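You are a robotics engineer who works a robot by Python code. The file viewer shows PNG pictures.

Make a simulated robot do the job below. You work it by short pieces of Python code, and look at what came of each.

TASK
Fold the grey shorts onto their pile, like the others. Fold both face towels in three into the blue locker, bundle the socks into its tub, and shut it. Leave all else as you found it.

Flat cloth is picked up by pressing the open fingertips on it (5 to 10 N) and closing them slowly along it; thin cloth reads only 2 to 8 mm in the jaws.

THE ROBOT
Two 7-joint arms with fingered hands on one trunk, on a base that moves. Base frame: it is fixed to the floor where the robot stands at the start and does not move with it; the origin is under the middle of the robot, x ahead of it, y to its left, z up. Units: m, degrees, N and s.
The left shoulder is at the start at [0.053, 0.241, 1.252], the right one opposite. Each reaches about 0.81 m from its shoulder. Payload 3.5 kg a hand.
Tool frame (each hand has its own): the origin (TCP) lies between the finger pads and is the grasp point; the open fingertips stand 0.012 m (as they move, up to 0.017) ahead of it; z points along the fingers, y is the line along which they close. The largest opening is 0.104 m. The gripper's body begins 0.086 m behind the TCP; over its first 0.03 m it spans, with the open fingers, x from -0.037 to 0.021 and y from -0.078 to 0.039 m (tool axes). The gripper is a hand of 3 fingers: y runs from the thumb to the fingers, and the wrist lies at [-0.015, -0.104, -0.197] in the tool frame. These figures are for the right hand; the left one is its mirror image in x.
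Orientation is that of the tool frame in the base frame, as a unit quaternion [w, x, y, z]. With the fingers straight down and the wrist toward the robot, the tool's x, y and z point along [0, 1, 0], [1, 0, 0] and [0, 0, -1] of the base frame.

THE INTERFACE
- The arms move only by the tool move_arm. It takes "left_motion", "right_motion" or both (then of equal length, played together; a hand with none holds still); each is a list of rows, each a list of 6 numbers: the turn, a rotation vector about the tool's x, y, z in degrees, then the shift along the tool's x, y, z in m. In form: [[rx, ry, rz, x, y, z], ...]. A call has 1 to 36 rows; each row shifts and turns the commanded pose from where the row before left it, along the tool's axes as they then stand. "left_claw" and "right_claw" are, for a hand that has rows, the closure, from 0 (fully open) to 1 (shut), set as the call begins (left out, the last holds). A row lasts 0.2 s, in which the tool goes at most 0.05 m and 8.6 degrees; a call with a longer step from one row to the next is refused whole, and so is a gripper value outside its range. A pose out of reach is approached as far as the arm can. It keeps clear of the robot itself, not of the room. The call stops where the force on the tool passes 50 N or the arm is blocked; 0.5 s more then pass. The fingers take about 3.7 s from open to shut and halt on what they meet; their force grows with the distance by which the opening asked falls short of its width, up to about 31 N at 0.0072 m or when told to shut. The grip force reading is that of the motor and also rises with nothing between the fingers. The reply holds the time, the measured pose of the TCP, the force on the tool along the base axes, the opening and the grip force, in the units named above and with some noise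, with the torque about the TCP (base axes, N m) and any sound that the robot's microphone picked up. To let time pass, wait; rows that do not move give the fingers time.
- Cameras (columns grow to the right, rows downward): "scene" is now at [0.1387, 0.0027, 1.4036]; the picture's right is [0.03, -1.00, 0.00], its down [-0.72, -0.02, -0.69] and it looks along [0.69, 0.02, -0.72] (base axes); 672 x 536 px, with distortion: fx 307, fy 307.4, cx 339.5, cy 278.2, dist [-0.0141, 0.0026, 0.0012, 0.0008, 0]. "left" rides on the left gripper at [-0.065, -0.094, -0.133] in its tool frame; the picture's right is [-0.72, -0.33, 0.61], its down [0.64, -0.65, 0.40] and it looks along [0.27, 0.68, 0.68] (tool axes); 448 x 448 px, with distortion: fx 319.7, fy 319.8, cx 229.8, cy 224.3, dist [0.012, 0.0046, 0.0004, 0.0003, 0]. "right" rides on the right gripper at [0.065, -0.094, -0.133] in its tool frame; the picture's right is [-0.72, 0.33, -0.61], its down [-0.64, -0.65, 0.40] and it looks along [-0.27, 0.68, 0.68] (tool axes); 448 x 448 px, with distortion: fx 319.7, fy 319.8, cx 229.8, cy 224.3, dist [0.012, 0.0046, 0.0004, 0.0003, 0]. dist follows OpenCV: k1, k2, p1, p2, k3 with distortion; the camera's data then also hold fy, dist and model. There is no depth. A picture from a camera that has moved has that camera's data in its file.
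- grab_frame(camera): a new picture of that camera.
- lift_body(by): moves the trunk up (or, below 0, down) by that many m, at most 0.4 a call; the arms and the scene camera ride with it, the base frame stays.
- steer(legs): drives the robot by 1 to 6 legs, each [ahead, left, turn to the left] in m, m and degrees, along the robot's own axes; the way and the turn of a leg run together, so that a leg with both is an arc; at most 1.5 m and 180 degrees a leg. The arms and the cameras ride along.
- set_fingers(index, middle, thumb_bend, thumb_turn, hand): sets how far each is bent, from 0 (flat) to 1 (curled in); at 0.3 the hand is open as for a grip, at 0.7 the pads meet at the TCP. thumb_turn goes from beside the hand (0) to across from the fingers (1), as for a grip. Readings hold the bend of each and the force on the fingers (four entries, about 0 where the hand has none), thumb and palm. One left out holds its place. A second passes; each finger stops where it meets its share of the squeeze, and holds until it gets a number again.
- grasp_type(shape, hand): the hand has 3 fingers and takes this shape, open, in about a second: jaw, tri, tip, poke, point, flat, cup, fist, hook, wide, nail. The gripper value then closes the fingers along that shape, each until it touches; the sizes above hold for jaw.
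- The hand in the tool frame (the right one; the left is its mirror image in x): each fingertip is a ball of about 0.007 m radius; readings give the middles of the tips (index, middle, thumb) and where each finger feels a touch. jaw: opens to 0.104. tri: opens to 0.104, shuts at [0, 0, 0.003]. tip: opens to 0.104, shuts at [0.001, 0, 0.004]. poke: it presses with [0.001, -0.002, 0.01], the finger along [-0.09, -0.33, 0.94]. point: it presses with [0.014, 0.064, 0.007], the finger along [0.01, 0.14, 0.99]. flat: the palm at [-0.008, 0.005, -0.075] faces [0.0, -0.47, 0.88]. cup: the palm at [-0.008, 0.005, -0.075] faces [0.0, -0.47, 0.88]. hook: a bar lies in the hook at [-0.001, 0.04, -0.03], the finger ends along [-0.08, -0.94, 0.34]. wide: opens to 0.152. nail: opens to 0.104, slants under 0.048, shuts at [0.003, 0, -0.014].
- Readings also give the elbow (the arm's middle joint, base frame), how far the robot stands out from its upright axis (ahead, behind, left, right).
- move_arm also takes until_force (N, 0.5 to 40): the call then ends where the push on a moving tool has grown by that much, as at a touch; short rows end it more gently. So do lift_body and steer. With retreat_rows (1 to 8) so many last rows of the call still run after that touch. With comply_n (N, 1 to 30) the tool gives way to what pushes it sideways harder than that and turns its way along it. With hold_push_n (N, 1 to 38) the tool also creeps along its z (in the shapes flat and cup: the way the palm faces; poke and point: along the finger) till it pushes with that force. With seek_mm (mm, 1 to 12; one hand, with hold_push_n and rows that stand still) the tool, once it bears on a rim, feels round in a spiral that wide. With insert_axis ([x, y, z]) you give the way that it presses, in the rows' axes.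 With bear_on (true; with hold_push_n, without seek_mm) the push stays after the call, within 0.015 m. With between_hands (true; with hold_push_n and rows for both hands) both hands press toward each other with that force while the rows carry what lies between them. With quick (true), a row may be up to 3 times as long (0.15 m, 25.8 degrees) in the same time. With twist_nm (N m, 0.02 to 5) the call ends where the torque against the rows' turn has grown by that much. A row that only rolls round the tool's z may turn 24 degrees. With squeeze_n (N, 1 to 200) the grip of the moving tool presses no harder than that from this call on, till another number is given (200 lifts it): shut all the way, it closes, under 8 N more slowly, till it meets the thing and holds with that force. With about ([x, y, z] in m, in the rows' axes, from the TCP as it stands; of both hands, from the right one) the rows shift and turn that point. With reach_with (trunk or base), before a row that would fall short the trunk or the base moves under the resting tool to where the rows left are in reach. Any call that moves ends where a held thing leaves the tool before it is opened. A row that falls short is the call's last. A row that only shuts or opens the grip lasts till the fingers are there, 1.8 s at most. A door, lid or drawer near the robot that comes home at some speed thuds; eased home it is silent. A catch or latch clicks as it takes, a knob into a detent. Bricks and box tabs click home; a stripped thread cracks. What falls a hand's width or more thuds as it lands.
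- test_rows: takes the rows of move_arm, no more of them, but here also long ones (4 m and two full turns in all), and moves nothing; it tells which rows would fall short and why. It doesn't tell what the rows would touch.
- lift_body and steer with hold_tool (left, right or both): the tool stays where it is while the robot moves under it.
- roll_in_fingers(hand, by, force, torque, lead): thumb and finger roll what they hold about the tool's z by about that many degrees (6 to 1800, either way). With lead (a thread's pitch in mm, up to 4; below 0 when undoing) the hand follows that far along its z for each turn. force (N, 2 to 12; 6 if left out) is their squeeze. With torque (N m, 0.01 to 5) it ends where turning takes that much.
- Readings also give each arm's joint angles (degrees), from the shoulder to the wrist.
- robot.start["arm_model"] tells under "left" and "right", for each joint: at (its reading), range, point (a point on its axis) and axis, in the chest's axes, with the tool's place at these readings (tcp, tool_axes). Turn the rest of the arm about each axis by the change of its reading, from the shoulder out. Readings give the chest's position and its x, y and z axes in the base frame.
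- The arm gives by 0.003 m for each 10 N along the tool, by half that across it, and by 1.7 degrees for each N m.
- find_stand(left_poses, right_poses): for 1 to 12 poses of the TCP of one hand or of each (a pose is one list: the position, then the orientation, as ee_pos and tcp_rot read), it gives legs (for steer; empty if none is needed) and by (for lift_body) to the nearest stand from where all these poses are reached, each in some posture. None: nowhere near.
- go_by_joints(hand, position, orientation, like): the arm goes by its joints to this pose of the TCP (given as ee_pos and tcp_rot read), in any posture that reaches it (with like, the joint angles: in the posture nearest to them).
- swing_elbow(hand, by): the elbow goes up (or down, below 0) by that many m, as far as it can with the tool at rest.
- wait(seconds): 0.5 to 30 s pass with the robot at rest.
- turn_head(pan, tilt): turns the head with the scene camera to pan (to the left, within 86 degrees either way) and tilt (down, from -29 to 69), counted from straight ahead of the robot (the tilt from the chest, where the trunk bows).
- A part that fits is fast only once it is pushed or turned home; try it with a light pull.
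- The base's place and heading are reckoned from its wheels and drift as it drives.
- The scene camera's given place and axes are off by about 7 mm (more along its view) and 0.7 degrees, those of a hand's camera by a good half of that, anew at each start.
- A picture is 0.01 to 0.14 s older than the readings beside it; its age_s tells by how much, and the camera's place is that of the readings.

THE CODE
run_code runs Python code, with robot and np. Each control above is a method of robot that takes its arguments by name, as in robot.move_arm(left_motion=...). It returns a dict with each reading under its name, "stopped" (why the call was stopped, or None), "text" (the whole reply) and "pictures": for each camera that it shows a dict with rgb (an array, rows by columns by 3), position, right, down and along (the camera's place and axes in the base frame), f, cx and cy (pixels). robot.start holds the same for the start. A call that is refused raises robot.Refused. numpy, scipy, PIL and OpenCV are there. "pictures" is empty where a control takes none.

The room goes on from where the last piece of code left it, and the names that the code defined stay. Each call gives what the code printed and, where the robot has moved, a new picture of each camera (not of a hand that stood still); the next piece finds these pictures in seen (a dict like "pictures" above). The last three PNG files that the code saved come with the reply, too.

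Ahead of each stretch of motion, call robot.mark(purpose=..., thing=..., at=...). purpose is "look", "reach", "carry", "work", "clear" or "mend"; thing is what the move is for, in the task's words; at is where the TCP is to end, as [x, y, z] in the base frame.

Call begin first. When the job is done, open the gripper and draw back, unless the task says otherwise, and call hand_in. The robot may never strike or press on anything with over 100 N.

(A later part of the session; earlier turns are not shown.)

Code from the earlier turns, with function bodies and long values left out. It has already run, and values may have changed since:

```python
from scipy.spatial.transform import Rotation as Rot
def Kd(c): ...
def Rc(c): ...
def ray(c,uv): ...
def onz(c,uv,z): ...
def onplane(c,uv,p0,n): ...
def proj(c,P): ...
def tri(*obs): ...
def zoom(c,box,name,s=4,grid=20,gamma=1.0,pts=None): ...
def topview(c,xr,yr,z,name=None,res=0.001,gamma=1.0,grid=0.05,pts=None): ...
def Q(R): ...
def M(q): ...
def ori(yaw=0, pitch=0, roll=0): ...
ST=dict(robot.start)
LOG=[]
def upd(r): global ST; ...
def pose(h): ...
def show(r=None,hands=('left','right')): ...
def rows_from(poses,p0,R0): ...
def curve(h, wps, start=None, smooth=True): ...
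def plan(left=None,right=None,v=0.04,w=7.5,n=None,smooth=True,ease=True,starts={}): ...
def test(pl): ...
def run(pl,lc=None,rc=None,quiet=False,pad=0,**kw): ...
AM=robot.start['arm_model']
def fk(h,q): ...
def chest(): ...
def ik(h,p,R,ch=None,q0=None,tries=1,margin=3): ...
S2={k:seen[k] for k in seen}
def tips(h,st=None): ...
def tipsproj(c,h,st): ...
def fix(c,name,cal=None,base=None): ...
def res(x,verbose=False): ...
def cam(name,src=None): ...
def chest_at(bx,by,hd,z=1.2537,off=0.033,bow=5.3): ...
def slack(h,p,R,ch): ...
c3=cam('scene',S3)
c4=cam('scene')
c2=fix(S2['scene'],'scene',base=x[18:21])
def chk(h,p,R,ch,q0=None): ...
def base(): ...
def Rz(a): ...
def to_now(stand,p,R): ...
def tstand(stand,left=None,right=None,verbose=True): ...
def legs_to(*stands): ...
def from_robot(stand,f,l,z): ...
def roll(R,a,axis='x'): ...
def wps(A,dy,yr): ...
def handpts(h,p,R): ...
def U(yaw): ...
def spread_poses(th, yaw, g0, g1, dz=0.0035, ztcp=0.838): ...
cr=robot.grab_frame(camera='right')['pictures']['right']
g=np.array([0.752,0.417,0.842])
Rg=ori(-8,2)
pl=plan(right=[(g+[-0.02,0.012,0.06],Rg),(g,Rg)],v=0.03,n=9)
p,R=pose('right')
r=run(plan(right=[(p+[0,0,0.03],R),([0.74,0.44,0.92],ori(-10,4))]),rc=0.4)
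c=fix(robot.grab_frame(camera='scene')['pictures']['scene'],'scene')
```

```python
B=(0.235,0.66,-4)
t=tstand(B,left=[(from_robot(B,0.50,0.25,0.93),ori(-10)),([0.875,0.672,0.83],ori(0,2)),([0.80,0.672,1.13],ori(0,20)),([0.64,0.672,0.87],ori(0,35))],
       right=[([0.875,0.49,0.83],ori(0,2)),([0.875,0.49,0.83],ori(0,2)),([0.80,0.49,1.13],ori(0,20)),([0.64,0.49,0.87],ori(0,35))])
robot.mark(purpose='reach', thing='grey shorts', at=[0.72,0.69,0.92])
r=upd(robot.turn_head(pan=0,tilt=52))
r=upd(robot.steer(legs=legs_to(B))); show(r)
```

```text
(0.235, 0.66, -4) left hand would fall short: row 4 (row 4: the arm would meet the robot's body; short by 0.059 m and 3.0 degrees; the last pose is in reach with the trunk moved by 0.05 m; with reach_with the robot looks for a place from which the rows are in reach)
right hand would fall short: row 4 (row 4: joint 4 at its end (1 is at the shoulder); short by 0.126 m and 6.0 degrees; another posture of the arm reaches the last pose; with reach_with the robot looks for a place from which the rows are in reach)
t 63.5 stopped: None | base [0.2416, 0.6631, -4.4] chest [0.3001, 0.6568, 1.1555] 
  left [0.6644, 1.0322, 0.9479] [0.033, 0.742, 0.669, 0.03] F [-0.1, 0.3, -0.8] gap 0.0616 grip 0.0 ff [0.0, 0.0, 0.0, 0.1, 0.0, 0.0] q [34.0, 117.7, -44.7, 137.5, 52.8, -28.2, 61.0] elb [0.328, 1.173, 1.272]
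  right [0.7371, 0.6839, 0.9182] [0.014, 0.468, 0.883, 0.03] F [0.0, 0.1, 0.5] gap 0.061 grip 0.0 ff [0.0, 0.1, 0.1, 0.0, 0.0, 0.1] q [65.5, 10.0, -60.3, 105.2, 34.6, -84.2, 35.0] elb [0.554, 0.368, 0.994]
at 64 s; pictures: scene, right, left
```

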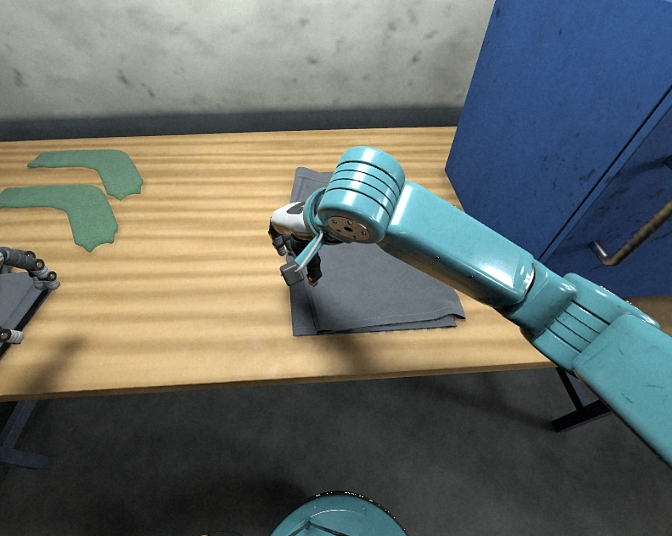

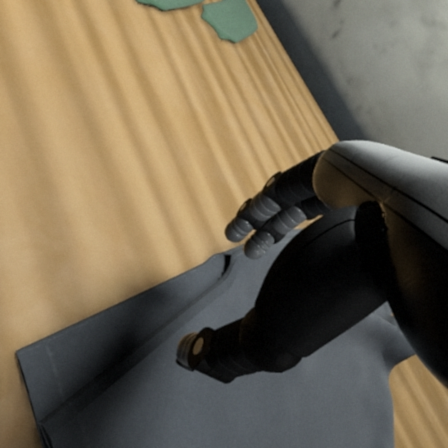

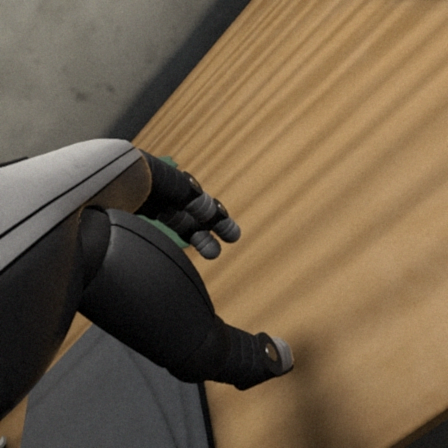

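```python
c=cam('scene')
print('hem low inner',onz(c,(293,335),0.821),'hem low outer',onz(c,(456,325),0.821),'top outer',onz(c,(466,318),0.824),'crotch',onz(cam('right'),(224,254),0.823),onz(cam('right'),(16,352),0.821))
print('door bl',onz(c,(538,262),0.826), 'back',onz(c,(445,171),0.82))
def jac(h,q):
    m=AM[h]; R=np.eye(3); t=np.zeros(3); A=[];Pp=[]
    for i in range(7):
        a=np.array(m['axis'][i]);a/=np.linalg.norm(a);p=np.array(m['point'][i])
        A.append(R@a);Pp.append(R@p+t)
        Ri=Rot.from_rotvec(a*np.radians(q[i]-m['at'][i])).as_matrix(); t=t+R@(p-Ri@p); R=R@Ri
    tp=R@np.array(m['tcp'])+t
    return np.array([np.r_[np.cross(a,tp-p),a] for a,p in zip(A,Pp)]).T,tp,R@np.array(m['tool_axes']).T,np.array(Pp)
def simarm(h,poses,q=None,ch=None):
    cp,cR=ch or chest(); q=np.array(q if q is not None else ST[h+'_joint angles'],float); out=[]
    for p,R in poses:
        pl_=cR.T@(p-cp);Rl=cR.T@R
        for it in range(8):
            J,tp,Rt,Pp=jac(h,q); e=np.r_[pl_-tp,Rot.from_matrix(Rl@Rt.T).as_rotvec()]
            q=q+np.degrees(J.T@np.linalg.solve(J@J.T+1e-5*np.eye(6),e))*0.6
        out.append((q.copy(),cp+Pp@cR.T))
    return out
# check the predictor on earlier moves
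def st_of(l): return l
for i in range(1,len(LOG)):
    a,b=LOG[i-1],LOG[i]
    if np.linalg.norm(np.array(a['robot x, y, heading'])-b['robot x, y, heading'])<0.01:
        for h in('left','right'):
            if np.linalg.norm(np.array(a[h+'_ee_pos'])-b[h+'_ee_pos'])>0.1:
                ps=plan(**{h:[(b[h+'_ee_pos'],M(b[h+'_tcp_rot']))]},starts={h:(np.array(a[h+'_ee_pos']),M(a[h+'_tcp_rot']))})[h][1]
                o=simarm(h,ps,a[h+'_joint angles'],(np.array(b['chest position']),np.array(b['chest axes']).T)); print(h,o[-1][1][3],b[h+'_elbow'])
gL=np.array([0.875,0.672,0.85]); gR=np.array([0.875,0.49,0.85]); RL=ori(-5,2); RR=ori(0,2)
pl=plan(left=[([0.83,0.76,0.93],RL),(gL+[0,0.005,0.03],RL),(gL,RL)],right=[([0.85,0.52,0.91],ori(5,2)),(gR+[0,0,0.03],RR),(gR,RR)])
for q,P in simarm('right',pl['right'][1]): print(P[3],P[5])
```

```text
hem low inner [0.6618 0.7015 0.821 ] hem low outer [0.6573 0.4211 0.821 ] top outer [0.6678 0.4007 0.824 ] crotch [0.8479 0.7138 0.823 ] [0.661  0.7005 0.821 ]
door bl [0.7801 0.2138 0.826 ] back [1.1137 0.3018 0.82  ]
right [0.4306 0.7718 1.0025] [0.43, 0.769, 1.006]
right [0.4191 0.7395 1.0385] [0.407, 0.721, 1.059]
right [0.2885 0.3702 0.9143] [0.289, 0.372, 0.913]
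left [0.8264 1.0644 1.2023] [0.826, 1.063, 1.208]
right [0.3286 0.3204 0.9773] [0.327, 0.317, 0.982]
left [0.851  0.9674 1.0134] [0.846, 0.967, 1.005]
left [0.7868 1.0699 1.281 ] [0.787, 1.075, 1.272]
right [0.3767 0.3454 0.9773] [0.377, 0.347, 0.976]
[0.5538 0.3608 0.9944] [0.6548 0.5957 1.1083]
[0.5519 0.3485 0.9961] [0.6664 0.5779 1.1085]
[0.5501 0.3382 0.9981] [0.6778 0.5614 1.1086]
[0.5486 0.3297 1.0002] [0.6891 0.5463 1.1084]
[0.5476 0.323  1.0024] [0.7001 0.5327 1.1079]
[0.5471 0.3181 1.0047] [0.7109 0.5206 1.1072]
[0.5472 0.315  1.007 ] [0.7216 0.5101 1.1062]
[0.5479 0.3134 1.0093] [0.7321 0.5012 1.1049]
[0.5489 0.3129 1.0115] [0.7424 0.4933 1.103 ]
[0.5487 0.3114 1.0122] [0.7523 0.4835 1.0974]
[0.5477 0.3112 1.0106] [0.7608 0.476  1.0869]
[0.5434 0.3134 1.0018] [0.7637 0.4749 1.0628]
[0.5393 0.3149 0.9945] [0.7637 0.4749 1.0436]
at 64 s; pictures: none, as the robot has not moved
```

```python
gL=np.array([0.877,0.668,0.846]); gR=np.array([0.877,0.487,0.846]); RL=ori(-4,1.5); RR=ori(0,1.5)
pl=plan(left=[([0.83,0.76,0.93],RL),(gL+[0,0.005,0.035],RL),(gL,RL)],right=[([0.85,0.52,0.91],ori(5,2)),(gR+[0,0,0.035],RR),(gR,RR)])
r=test(pl)
if 'every row' in r['text']:
    robot.mark(purpose='reach', thing='grey shorts', at=gL.tolist())
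    r=run(pl,lc=0.33,rc=0.33)
    if not r['stopped']:
        rows=[[0,0,0,0,0,0.005]]+[[0]*6]*4
        r=upd(robot.move_arm(left_motion=rows,right_motion=rows,hold_push_n=8)); show(r)
```

```text
13 rows: every row is in reach
left fingertips at the last pose, as now bent (base frame): [[0.915, 0.659, 0.843], [0.916, 0.676, 0.843], [0.838, 0.671, 0.842]]
right fingertips at the last pose, as now bent (base frame): [[0.915, 0.493, 0.843], [0.915, 0.476, 0.843], [0.838, 0.487, 0.842]]
t 66.8 stopped: None | base [0.2414, 0.6629, -4.4] chest [0.2995, 0.6564, 1.1557] 
  left [0.8765, 0.6675, 0.846] [0.01, 0.732, 0.681, 0.011] F [-0.3, 0.4, -0.2] gap 0.0697 grip 0.0 ff [0.1, 0.0, 0.1, 0.0, 0.0, 0.0] q [64.7, 10.2, -56.0, 77.3, 19.2, -79.1, 50.6] elb [0.595, 0.905, 0.992]
  right [0.8767, 0.4867, 0.8462] [0.009, 0.708, 0.706, 0.01] F [0.2, -0.2, 0.4] gap 0.0686 grip 0.0 ff [0.0, 0.0, 0.1, 0.0, 0.1, 0.0] q [63.8, 19.9, -52.5, 79.5, 27.2, -72.9, 40.2] elb [0.539, 0.315, 0.995]
  extra {"left joints allow a turn about the tool's z of": [90.0, -60.0], "right joints allow a turn about the tool's z of": [80.0, -80.0]}
t 68.0 stopped: None | base [0.2414, 0.6629, -4.4] chest [0.2983, 0.6566, 1.1559] 
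  left [0.8771, 0.6675, 0.836] [0.01, 0.732, 0.681, 0.01] F [0.2, 0.7, 8.2] gap 0.0697 grip 0.0 ff [0.0, 0.0, 0.0, 0.0, 0.0, 0.0] q [64.0, 9.8, -56.2, 75.7, 18.7, -77.5, 50.5] elb [0.593, 0.903, 0.989]
  right [0.877, 0.4874, 0.8351] [0.008, 0.708, 0.706, 0.01] F [0.6, -1.2, 8.6] gap 0.0686 grip 0.0 ff [0.0, 0.0, 0.0, 0.0, 0.0, 0.0] q [62.9, 19.3, -52.7, 77.9, 26.6, -71.2, 40.0] elb [0.538, 0.318, 0.991]
  extra {'left_mean force': [0.07, 0.29, 5.35], 'right_mean force': [0.57, -0.52, 4.88], "left joints allow a turn about the tool's z of": [80.0, -60.0], "right joints allow a turn about the tool's z of": [80.0, -80.0]}
at 68 s; pictures: scene, right, left
```

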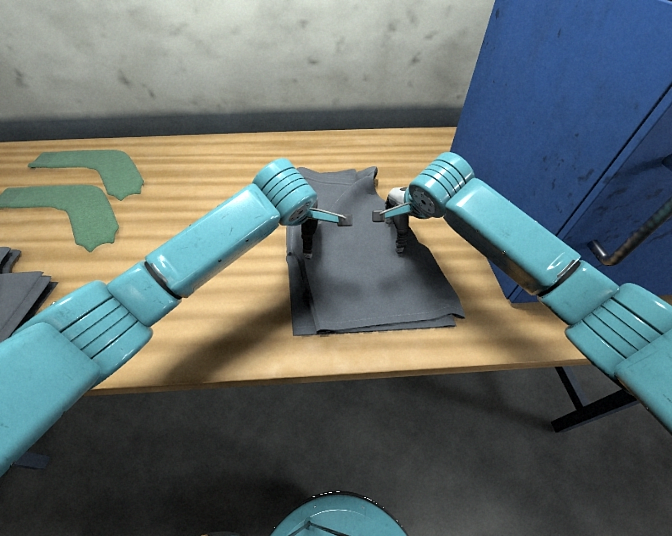

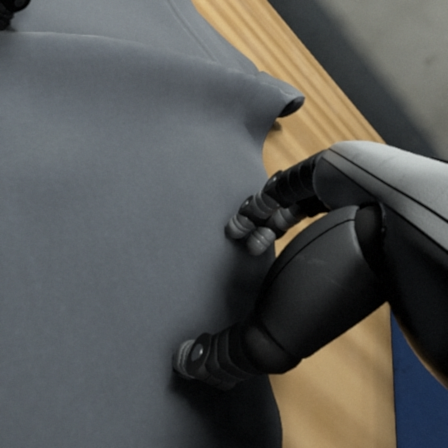

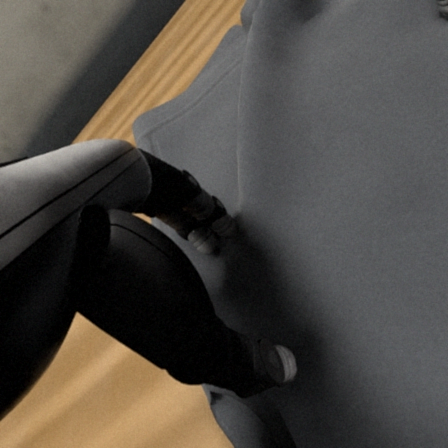

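```python
rows=[[0]*6]*15
r=upd(robot.move_arm(left_motion=rows,right_motion=rows,left_claw=1,right_claw=1,hold_push_n=8)); show(r)
c=fix(robot.grab_frame(camera='scene')['pictures']['scene'],'scene')
topview(c,(0.58,1.2),(0.3,0.85),0.824,'a.png',res=0.0007,grid=0.05,gamma=0.7);
```

```text
t 74.2 stopped: None | base [0.2414, 0.6629, -4.4] chest [0.2983, 0.6566, 1.1558] 
  left [0.8766, 0.6672, 0.8362] [0.011, 0.731, 0.682, 0.009] F [-1.0, -0.3, 6.9] gap 0.0 grip 30.5 ff [0.1, 0.0, 0.0, 0.1, 0.0, 0.1] q [63.7, 9.9, -56.0, 76.1, 18.4, -77.5, 50.8] elb [0.592, 0.903, 0.988]
  right [0.8773, 0.4878, 0.8368] [0.011, 0.708, 0.706, 0.013] F [0.0, 0.3, 7.8] gap 0.0 grip 30.6 ff [0.0, 0.1, 0.0, 0.0, 0.0, 0.0] q [62.8, 19.4, -52.5, 78.4, 26.4, -71.2, 40.1] elb [0.537, 0.318, 0.99]
  extra {'left_mean force': [-1.58, -0.13, 7.73], 'right_mean force': [0.01, -0.02, 7.96], "left joints allow a turn about the tool's z of": [80.0, -60.0], "right joints allow a turn about the tool's z of": [80.0, -80.0]}
at 74 s; pictures: scene, right, left, a.png
```

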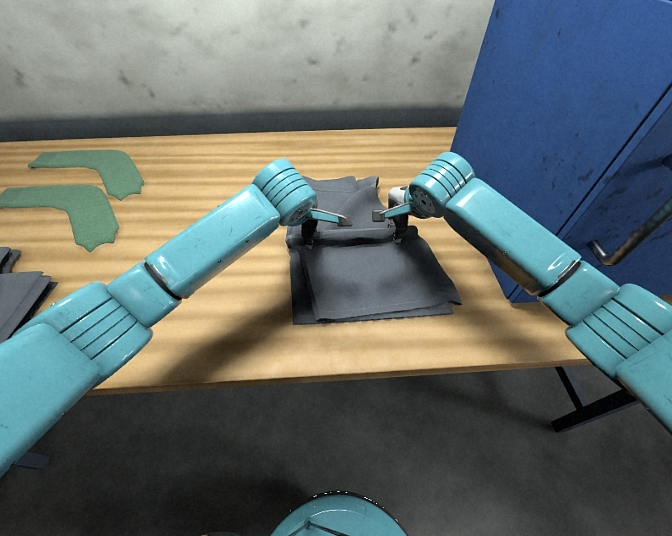

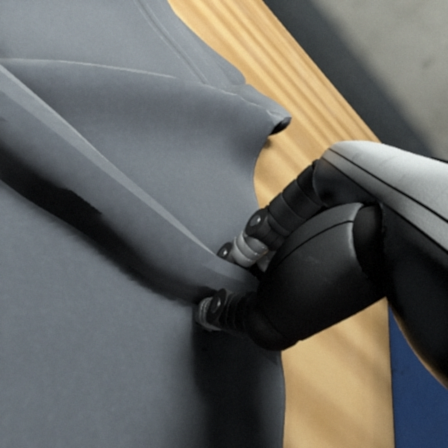

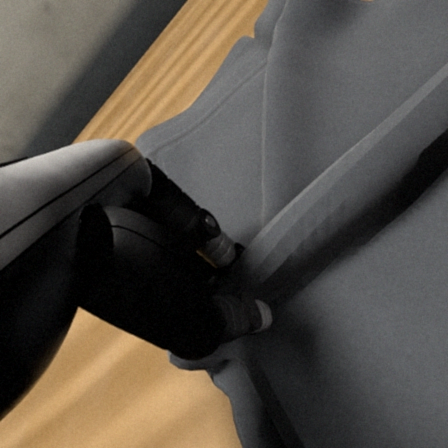

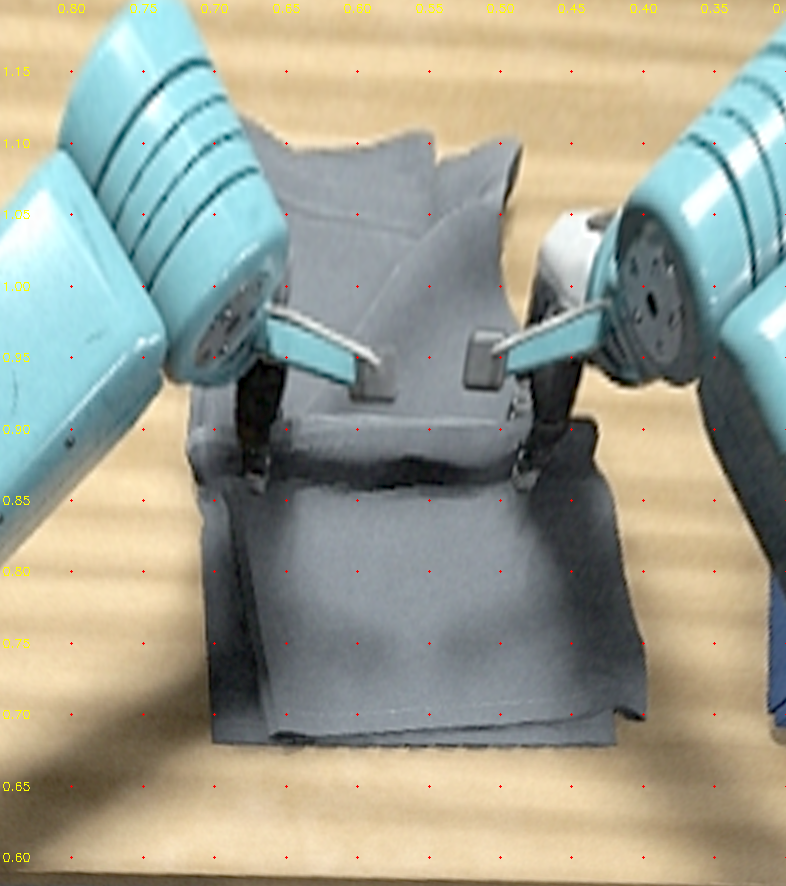

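```python
pL,RL=pose('left'); pR,RR=pose('right')
d=np.array([-0.005,0.0,0.13])
pl=plan(left=[(pL+d,ori(-4,10))],right=[(pR+d,ori(0,10))],v=0.025)
print([P[3] for q,P in simarm('right',pl['right'][1])][-1])
robot.mark(purpose='work', thing='grey shorts', at=(pL+d).tolist())
r=run(pl)
```

```text
[0.5493 0.2981 1.0277]
t 76.1 stopped: None | base [0.2414, 0.6629, -4.4] chest [0.2997, 0.6564, 1.1557] 
  left [0.8726, 0.6676, 0.9609] [0.06, 0.729, 0.68, 0.058] F [-0.2, -0.6, -1.8] gap 0.0 grip 31.1 ff [0.1, 0.0, 0.1, 0.0, 0.1, 0.1] q [71.2, 12.0, -52.7, 90.7, 18.5, -90.7, 51.5] elb [0.612, 0.914, 1.024]
  right [0.8731, 0.4874, 0.9608] [0.061, 0.704, 0.706, 0.057] F [0.3, 0.3, -0.4] gap 0.0 grip 30.8 ff [0.1, 0.0, 0.1, 0.1, 0.0, 0.1] q [69.3, 22.4, -47.9, 93.2, 26.8, -83.4, 41.5] elb [0.549, 0.3, 1.023]
  extra {"left joints allow a turn about the tool's z of": [110.0, -80.0], "right joints allow a turn about the tool's z of": [100.0, -100.0]}
at 76 s; pictures: scene, right, left
```

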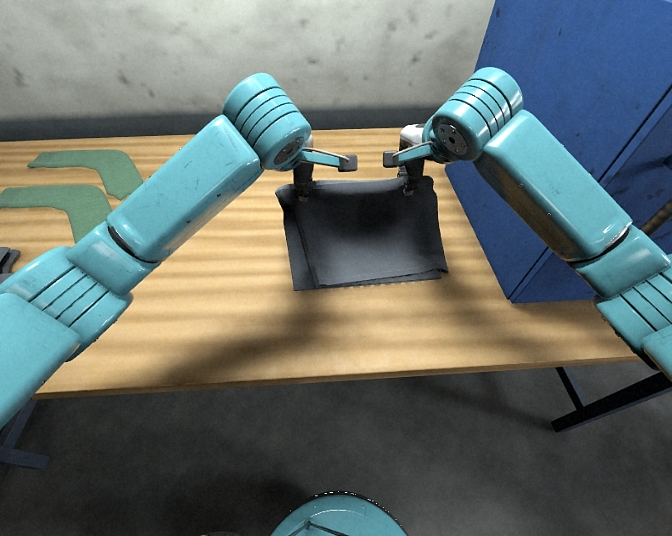

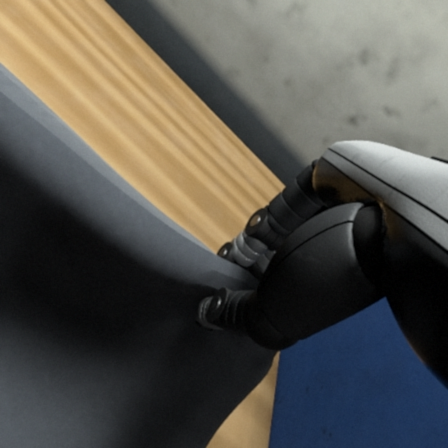

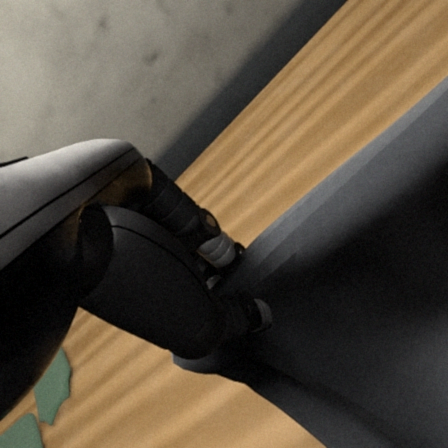

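```python
zoom(c4,(0,0,260,536),'a.png',2,gamma=0.6)
zoom(S2['scene'],(0,60,400,440),'b.png',3,gamma=0.6)
# the corner of the two walls, at the top of the dark band
print(tri((c2,(317,161)),(c3,(160,104)),(c4,(139,79))))
```

```text
(array([1.4122, 1.8187, 0.8626]), [[-0.2, 0.2], [-1.0, -0.3], [1.3, -0.2]])
at 76 s; pictures: a.png, b.png
```

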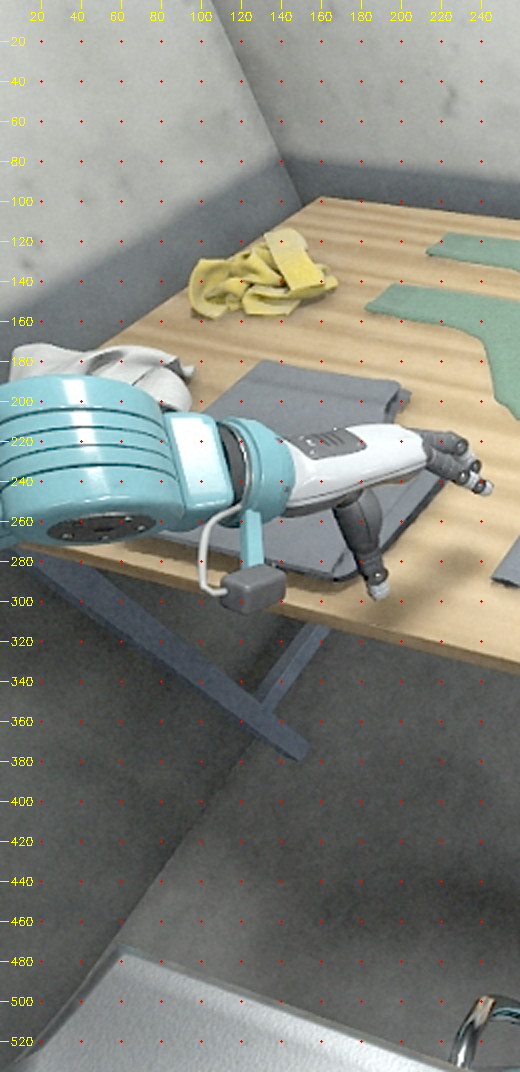

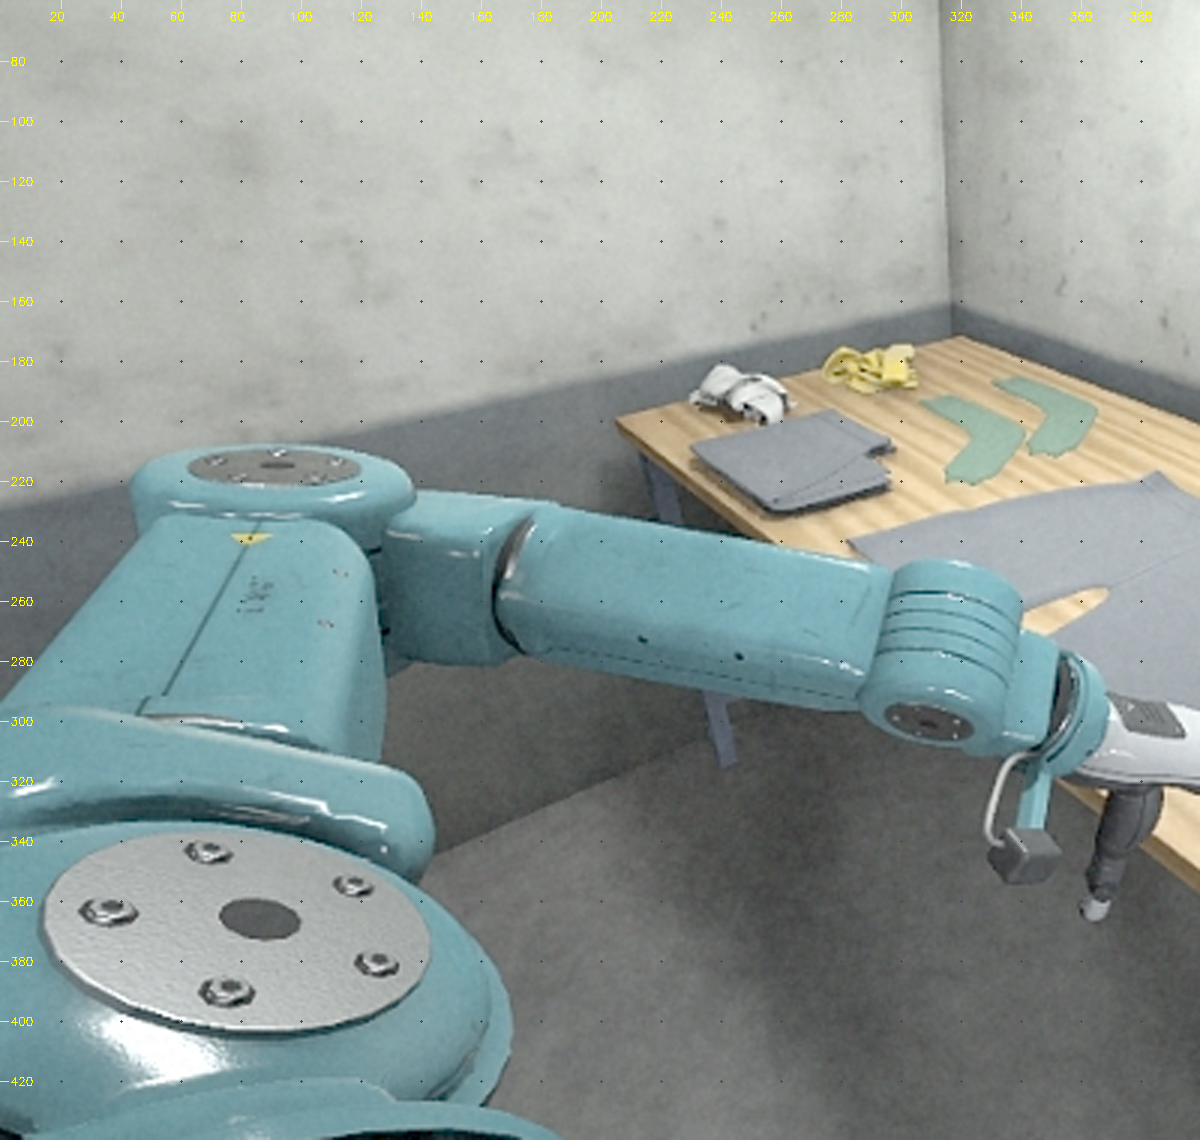

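```python
print(onz(c4,[(62,468),(128,380)],0),onz(c2,[(146,344),(230,309)],0))
print('table end',onz(c4,[(160,98),(88,148)],0.82),onz(c2,[(205,199),(319,171)],0.82))
pL,RL=pose('left'); pR,RR=pose('right')
def lay(yL,dx=0):
    Lw=[([0.87,yL,1.11],ori(-4,10)),([0.84,yL,1.06],ori(-4,14)),([0.74,yL,0.96],ori(-4,28)),([0.655,yL,0.875],ori(-4,40))]
    Rw=[(np.array(p)-[0,0.18,0],Rz(4)@R) for p,R in Lw]
    return [(np.array(p),R) for p,R in Lw],Rw
Lw,Rw=lay(1.425)
for B in ((0.17,1.20,0),(0.17,1.15,10),(0.17,1.10,15),(0.15,1.15,20),(0.2,1.1,25),(0.17,1.25,10)):
    ch=chest_at(*B,1.275,0.027,4.4); print(B)
    for h,w in(('left',Lw),('right',Rw)):
        st=(from_robot(B,*(Rz(-base()[2])@(pose(h)[0]-np.r_[base()[:2],0]))[:2],1.09),Rz(B[2]-base()[2])@pose(h)[1])
        o=simarm(h,plan(**{h:w},starts={h:st})[h][1],ch=ch)
        print('  ',h,'d',np.round([slack(h,p,R,ch) for p,R in w],2),'elbow ymax %.3f'%max(P[3][1] for q,P in o),'q end',o[-1][0].round())
```

```text
[[0.2614 1.8144 0.    ]
 [0.5993 1.7902 0.    ]] [[0.0532 1.8277 0.    ]
 [0.591  1.8016 0.    ]]
table end [[1.3734 1.7319 0.82  ]
 [1.019  1.7322 0.82  ]] [[0.595  1.7323 0.82  ]
 [1.3722 1.7437 0.82  ]]
(0.17, 1.2, 0)
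   left d [0.52 0.48 0.39 0.39] elbow ymax 1.627 q end [ -2.  33. -28. 107. -48. -29.  78.]
   right d [0.58 0.55 0.47 0.48] elbow ymax 1.069 q end [ 39.   5. -88.  82. -43. -80.  97.]
(0.17, 1.15, 10)
   left d [0.56 0.52 0.43 0.42] elbow ymax 1.568 q end [  5.  26. -24.  99. -24. -16.  49.]
   right d [0.57 0.53 0.47 0.48] elbow ymax 1.037 q end [ 40.   4. -88.  81. -41. -88.  99.]
(0.17, 1.1, 15)
   left d [0.59 0.55 0.46 0.45] elbow ymax 1.445 q end [  82.    1.   -5.  -69.  159.  -70. -172.]
   right d [0.57 0.54 0.49 0.5 ] elbow ymax 1.031 q end [ 42.  -1. -88.  73. -38. -91. 102.]
(0.15, 1.15, 20)
   left d [0.63 0.59 0.49 0.47] elbow ymax 1.578 q end [ 389.  388. -775.  445. -222. -340.  982.]
   right d [0.54 0.51 0.44 0.46] elbow ymax 1.021 q end [ 37.  13. -81.  87. -42. -91.  99.]
(0.2, 1.1, 25)
   left d [0.6  0.57 0.47 0.46] elbow ymax 1.518 q end [ 19.  26. -38.  88.   1.  -9.  29.]
   right d [0.51 0.48 0.43 0.47] elbow ymax 0.985 q end [  38.    8.  -87.   85.  -40. -103.  102.]
(0.17, 1.25, 10)
   left d [0.56 0.52 0.43 0.42] elbow ymax 1.627 q end [ 13.  24. -46.  99. -46. -33.  73.]
   right d [0.52 0.48 0.41 0.42] elbow ymax 1.033 q end [ 31.  22. -78.  98. -48. -82.  95.]
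at 76 s; pictures: none, as the robot has not moved
```

```python
robot.mark(purpose='carry', thing='grey shorts', at=[0.83,1.32,1.11])
r=upd(robot.lift_body(by=0.145)); show(r); print(r['chest axes'])
if not r['stopped'] and min(ST['left_ee_pos'][2],ST['right_ee_pos'][2])>1.095:
    r=upd(robot.turn_head(pan=8,tilt=55))
    r=upd(robot.steer(legs=legs_to((0.195,1.23,3)))); show(r)
```

```text
t 78.6 stopped: None | base [0.2415, 0.6629, -4.4] chest [0.2621, 0.6593, 1.3] 
  left [0.8731, 0.6676, 1.1036] [0.062, 0.728, 0.68, 0.061] F [-0.1, -0.4, -1.7] gap 0.0 grip 31.0 ff [0.1, 0.1, 0.0, 0.0, 0.0, 0.0] q [58.7, -0.2, -35.0, 79.4, 3.9, -86.4, 34.7] elb [0.558, 0.86, 1.145]
  right [0.8736, 0.4875, 1.1042] [0.059, 0.703, 0.706, 0.058] F [0.3, 0.0, -0.5] gap 0.0 grip 30.9 ff [0.0, 0.1, 0.1, 0.0, 0.0, 0.0] q [59.6, 11.0, -33.6, 81.1, 17.3, -81.6, 27.1] elb [0.52, 0.356, 1.151]
[[0.9948, -0.0776, -0.0653], [0.0777, 0.997, 0.0001], [0.0651, -0.0051, 0.9979]]
t 83.5 stopped: None | base [0.1875, 1.2255, 3.1] chest [0.2112, 1.227, 1.3002] 
  left [0.8162, 1.3147, 1.1052] [0.059, 0.682, 0.726, 0.065] F [-0.4, 0.0, -2.2] gap 0.0 grip 30.9 ff [0.0, 0.0, 0.0, 0.0, 0.2, 0.1] q [58.8, -0.2, -35.0, 79.4, 3.9, -86.4, 34.7] elb [0.48, 1.464, 1.146]
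  right [0.8401, 1.1363, 1.1059] [0.056, 0.656, 0.75, 0.062] F [0.2, 0.2, -0.6] gap 0.0 grip 30.7 ff [0.0, 0.1, 0.1, 0.0, 0.0, 0.0] q [59.7, 11.1, -33.6, 81.2, 17.3, -81.7, 27.2] elb [0.507, 0.959, 1.151]
at 84 s; pictures: scene, right, left
```

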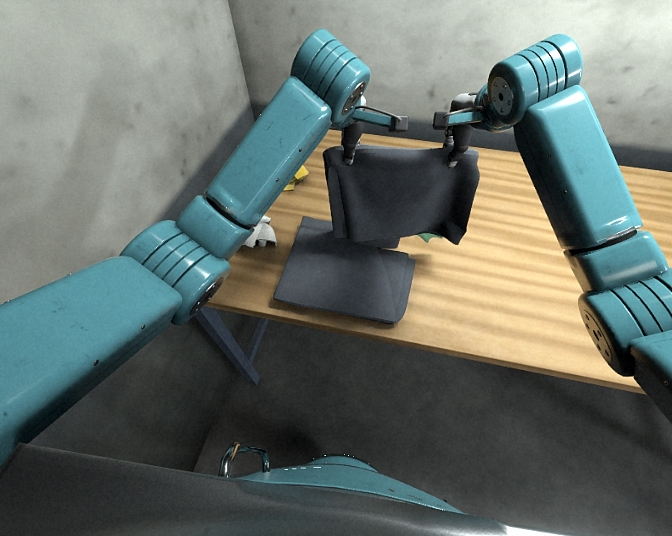

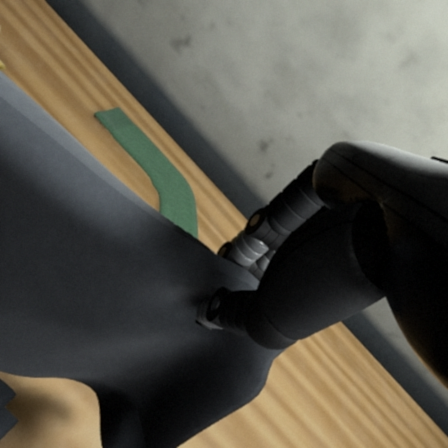

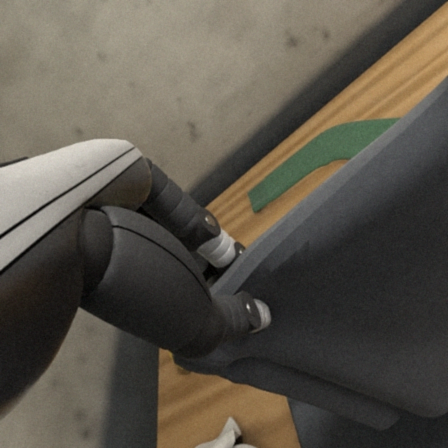

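```python
c=cam('scene'); S9=dict(seen)
zoom(c,(240,120,500,340),'a.png',5,gamma=0.6)
topview(c,(0.55,1.05),(1.05,1.8),0.842,'b.png',res=0.0007,grid=0.05,gamma=0.6);
for n,uv in dict(nl=(274,298),nr=(395,320),fl=(304,217),hem=(409,254)).items(): print(n,onz(c,uv,0.842))
print(onz(c,[(300,326),(600,383)],0.82))
```

```text
nl [0.6347 1.4489 0.842 ]
nr [0.6299 1.178  0.842 ]
fl [0.8965 1.4469 0.842 ]
hem [0.8187 1.1587 0.842 ]
[[0.5887 1.379  0.82  ]
 [0.5779 0.765  0.82  ]]
at 84 s; pictures: a.png, b.png
```

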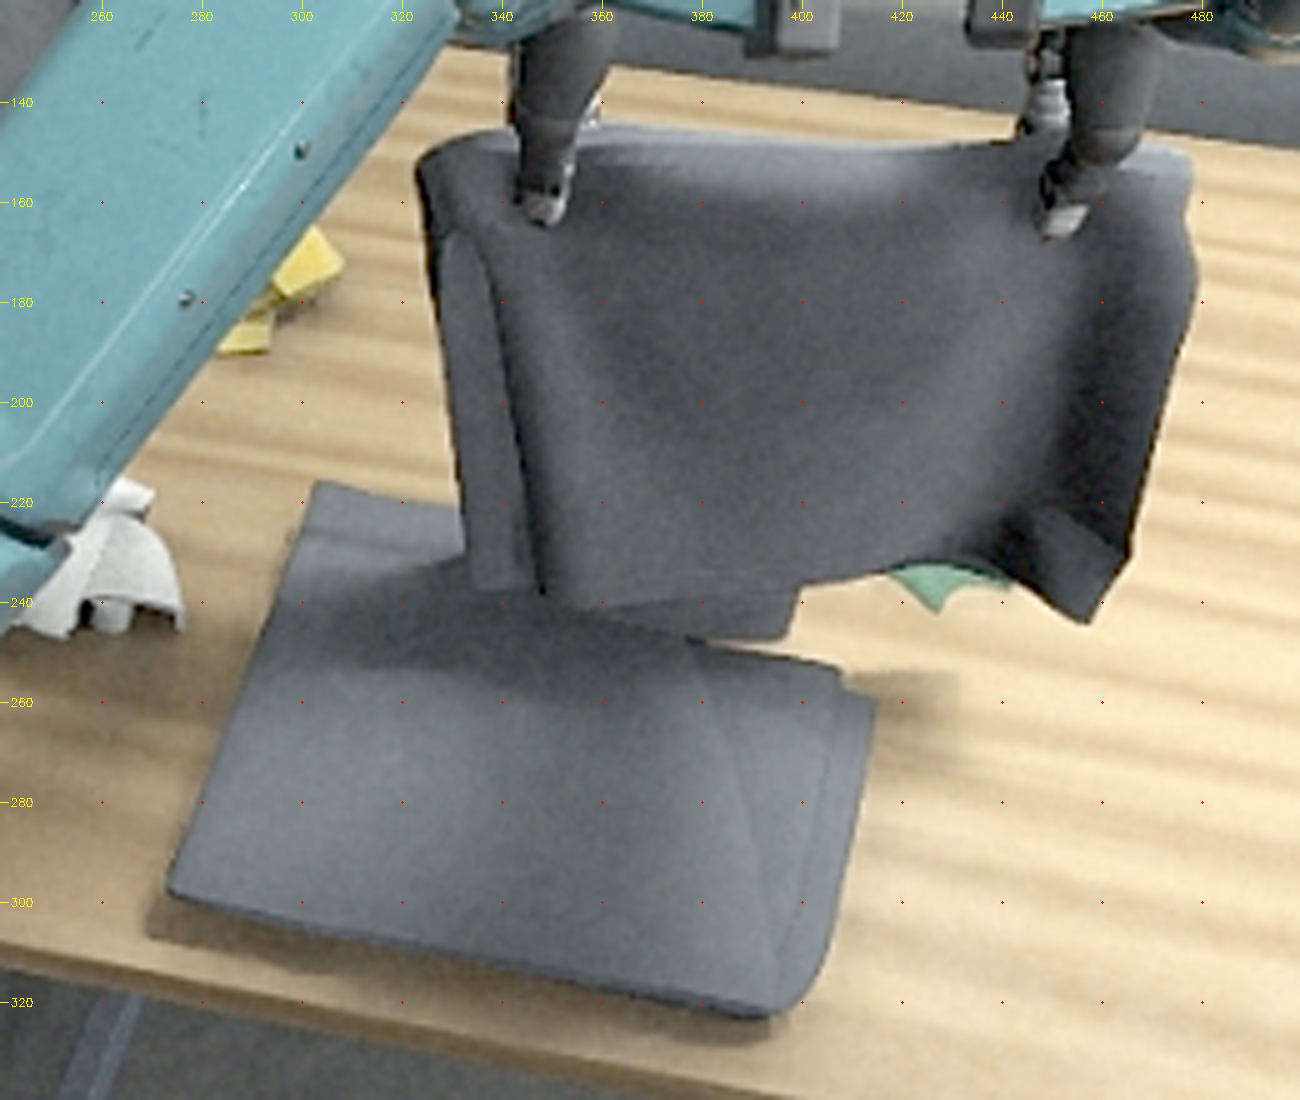

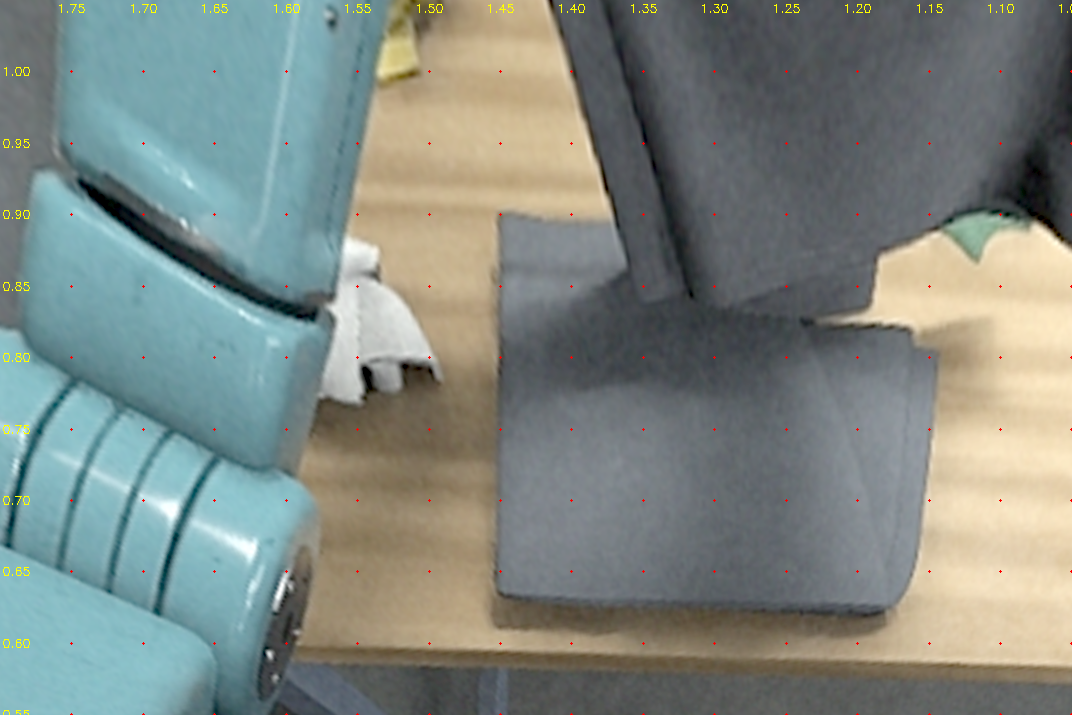

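```python
yL,yR=1.397,1.217
def both(x,z,pitch,dx=0.006): return (np.array([x+dx/2,yL,z]),ori(-5,pitch)),(np.array([x-dx/2,yR,z]),ori(-1,pitch))
W0=[both(0.90,1.11,20)]
W1=[both(0.865,1.065,22),both(0.76,0.965,30),both(0.685,0.895,38),both(0.657,0.872,40)]
pl=plan(left=[w[0] for w in W0+W1],right=[w[1] for w in W0+W1],v=0.03)
r=test(pl)
for h in('left','right'):
    o=simarm(h,pl[h][1]); print(h,max(P[3][1] for q,P in o),o[-1][0].round(),o[-1][1][3])
if 'every row' in r['text']:
    robot.mark(purpose='carry', thing='grey shorts', at=W1[-1][0][0].tolist())
    r=run(plan(left=[W0[0][0]],right=[W0[0][1]],v=0.018))
```

```text
17 rows: every row is in reach
left fingertips at the last pose, as now bent (base frame): [[0.663, 1.391, 0.87], [0.665, 1.408, 0.87], [0.649, 1.399, 0.859]]
right fingertips at the last pose, as now bent (base frame): [[0.656, 1.223, 0.87], [0.657, 1.206, 0.87], [0.642, 1.216, 0.858]]
left 1.550186799958989 [ -7.   7. -16. 100. -38. -14.  43.] [0.1868 1.4963 0.9988]
right 1.0375636714309913 [ 16.  11. -64.  89. -62. -65.  90.] [0.3227 0.9601 1.0078]
t 87.1 stopped: None | base [0.1875, 1.2257, 3.1] chest [0.2113, 1.2267, 1.3005] 
  left [0.903, 1.397, 1.1097] [0.128, 0.726, 0.665, 0.119] F [-0.7, 0.1, -1.5] gap 0.0 grip 30.9 ff [0.1, 0.1, 0.0, 0.0, 0.0, 0.0] q [63.9, 9.3, -33.0, 63.5, 17.8, -58.7, 19.7] elb [0.489, 1.516, 1.171]
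  right [0.8971, 1.2166, 1.1097] [0.123, 0.703, 0.69, 0.12] F [0.5, -0.1, -0.8] gap 0.0 grip 31.2 ff [0.0, 0.1, 0.0, 0.1, 0.0, 0.1] q [68.5, -1.8, -45.0, 58.0, 2.2, -67.4, 46.1] elb [0.523, 1.032, 1.19]
  extra {"left joints allow a turn about the tool's z of": [50.0, -60.0], "right joints allow a turn about the tool's z of": [40.0, -70.0]}
at 87 s; pictures: scene, right, left
```

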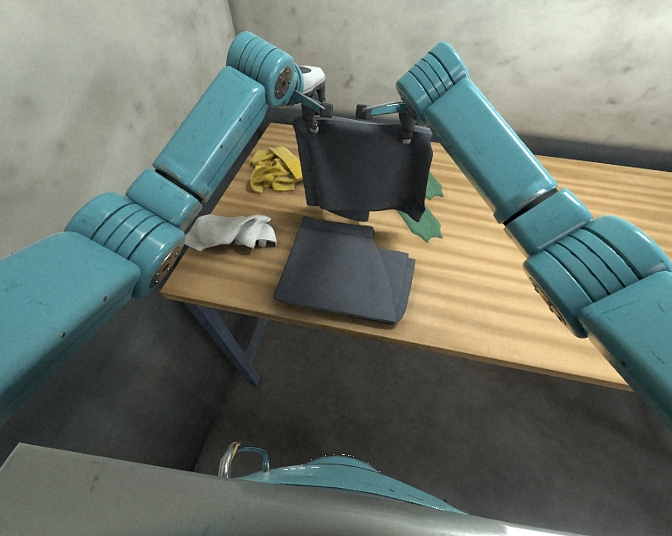

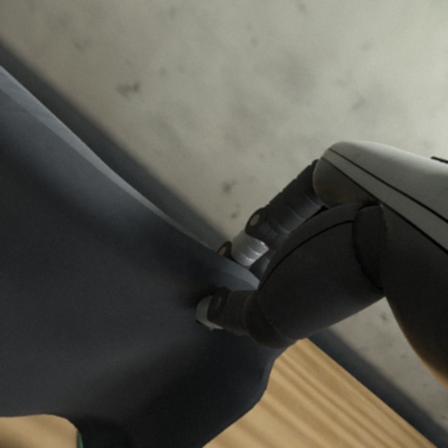

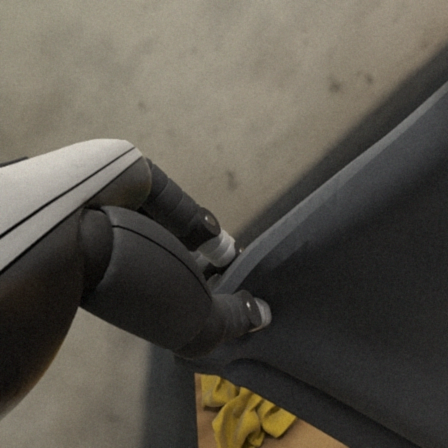

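```python
c=cam('scene'); print(onplane(c,[(362,220),(340,214),(418,222)],[0.895,0,0],[1,0,0]))
W1=[both(0.892,1.08,21),both(0.835,1.04,24),both(0.75,0.962,31),both(0.685,0.897,38),both(0.657,0.873,40)]
pl=plan(left=[w[0] for w in W1],right=[w[1] for w in W1],v=0.025)
r=run(pl)
```

```text
[[0.895  1.2888 0.8611]
 [0.895  1.3473 0.8719]
 [0.895  1.1476 0.88  ]]
t 92.5 stopped: None | base [0.1876, 1.2258, 3.1] chest [0.2115, 1.2267, 1.3] 
  left [0.6605, 1.3965, 0.8759] [0.256, 0.692, 0.634, 0.232] F [2.0, 0.5, 4.2] gap 0.0 grip 31.0 ff [0.0, 0.0, 0.0, 0.0, 0.0, 0.1] q [-6.7, 9.4, -18.4, 100.3, -42.3, -15.1, 49.6] elb [0.189, 1.507, 1.0001]
  right [0.655, 1.2177, 0.8741] [0.245, 0.669, 0.658, 0.244] F [3.5, -0.3, 4.0] gap 0.0 grip 30.9 ff [0.0, 0.0, 0.1, 0.1, 0.0, 0.0] q [20.6, 12.7, -69.8, 89.1, -58.7, -69.6, 92.6] elb [0.343, 0.953, 1.014]
  extra {"left joints allow a turn about the tool's z of": [120.0, -10.0], "right joints allow a turn about the tool's z of": [40.0, -130.0]}
at 93 s; pictures: scene, right, left
```

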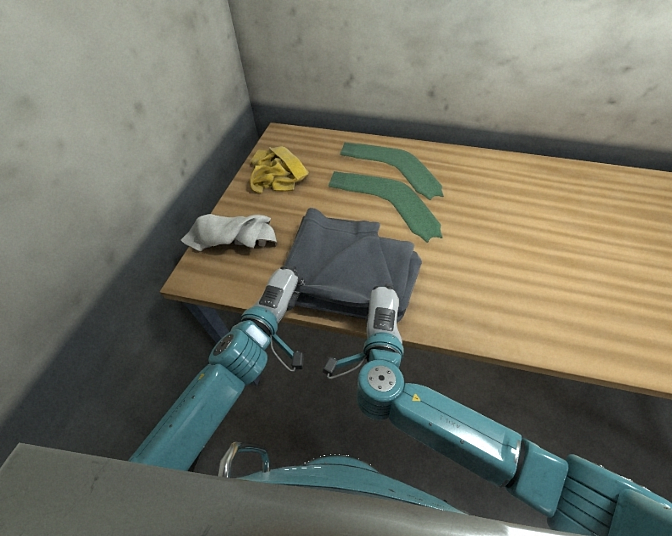

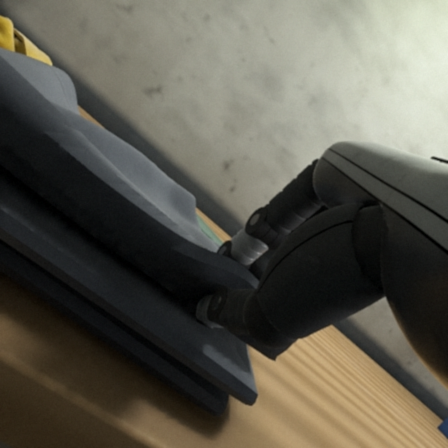

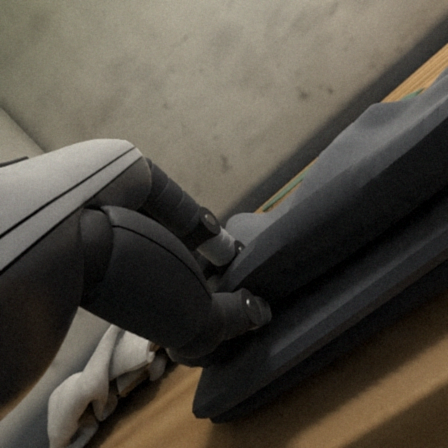

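```python
c=cam('scene')
zoom(c,(260,190,440,340),'a.png',6,gamma=0.6)
topview(c,(0.55,1.05),(1.05,1.6),0.855,'b.png',res=0.0007,grid=0.05,gamma=0.6);
zoom(seen['right'],(0,150,320,448),'c.png',3,gamma=0.5)
```

```text
at 93 s; pictures: a.png, b.png, c.png
```

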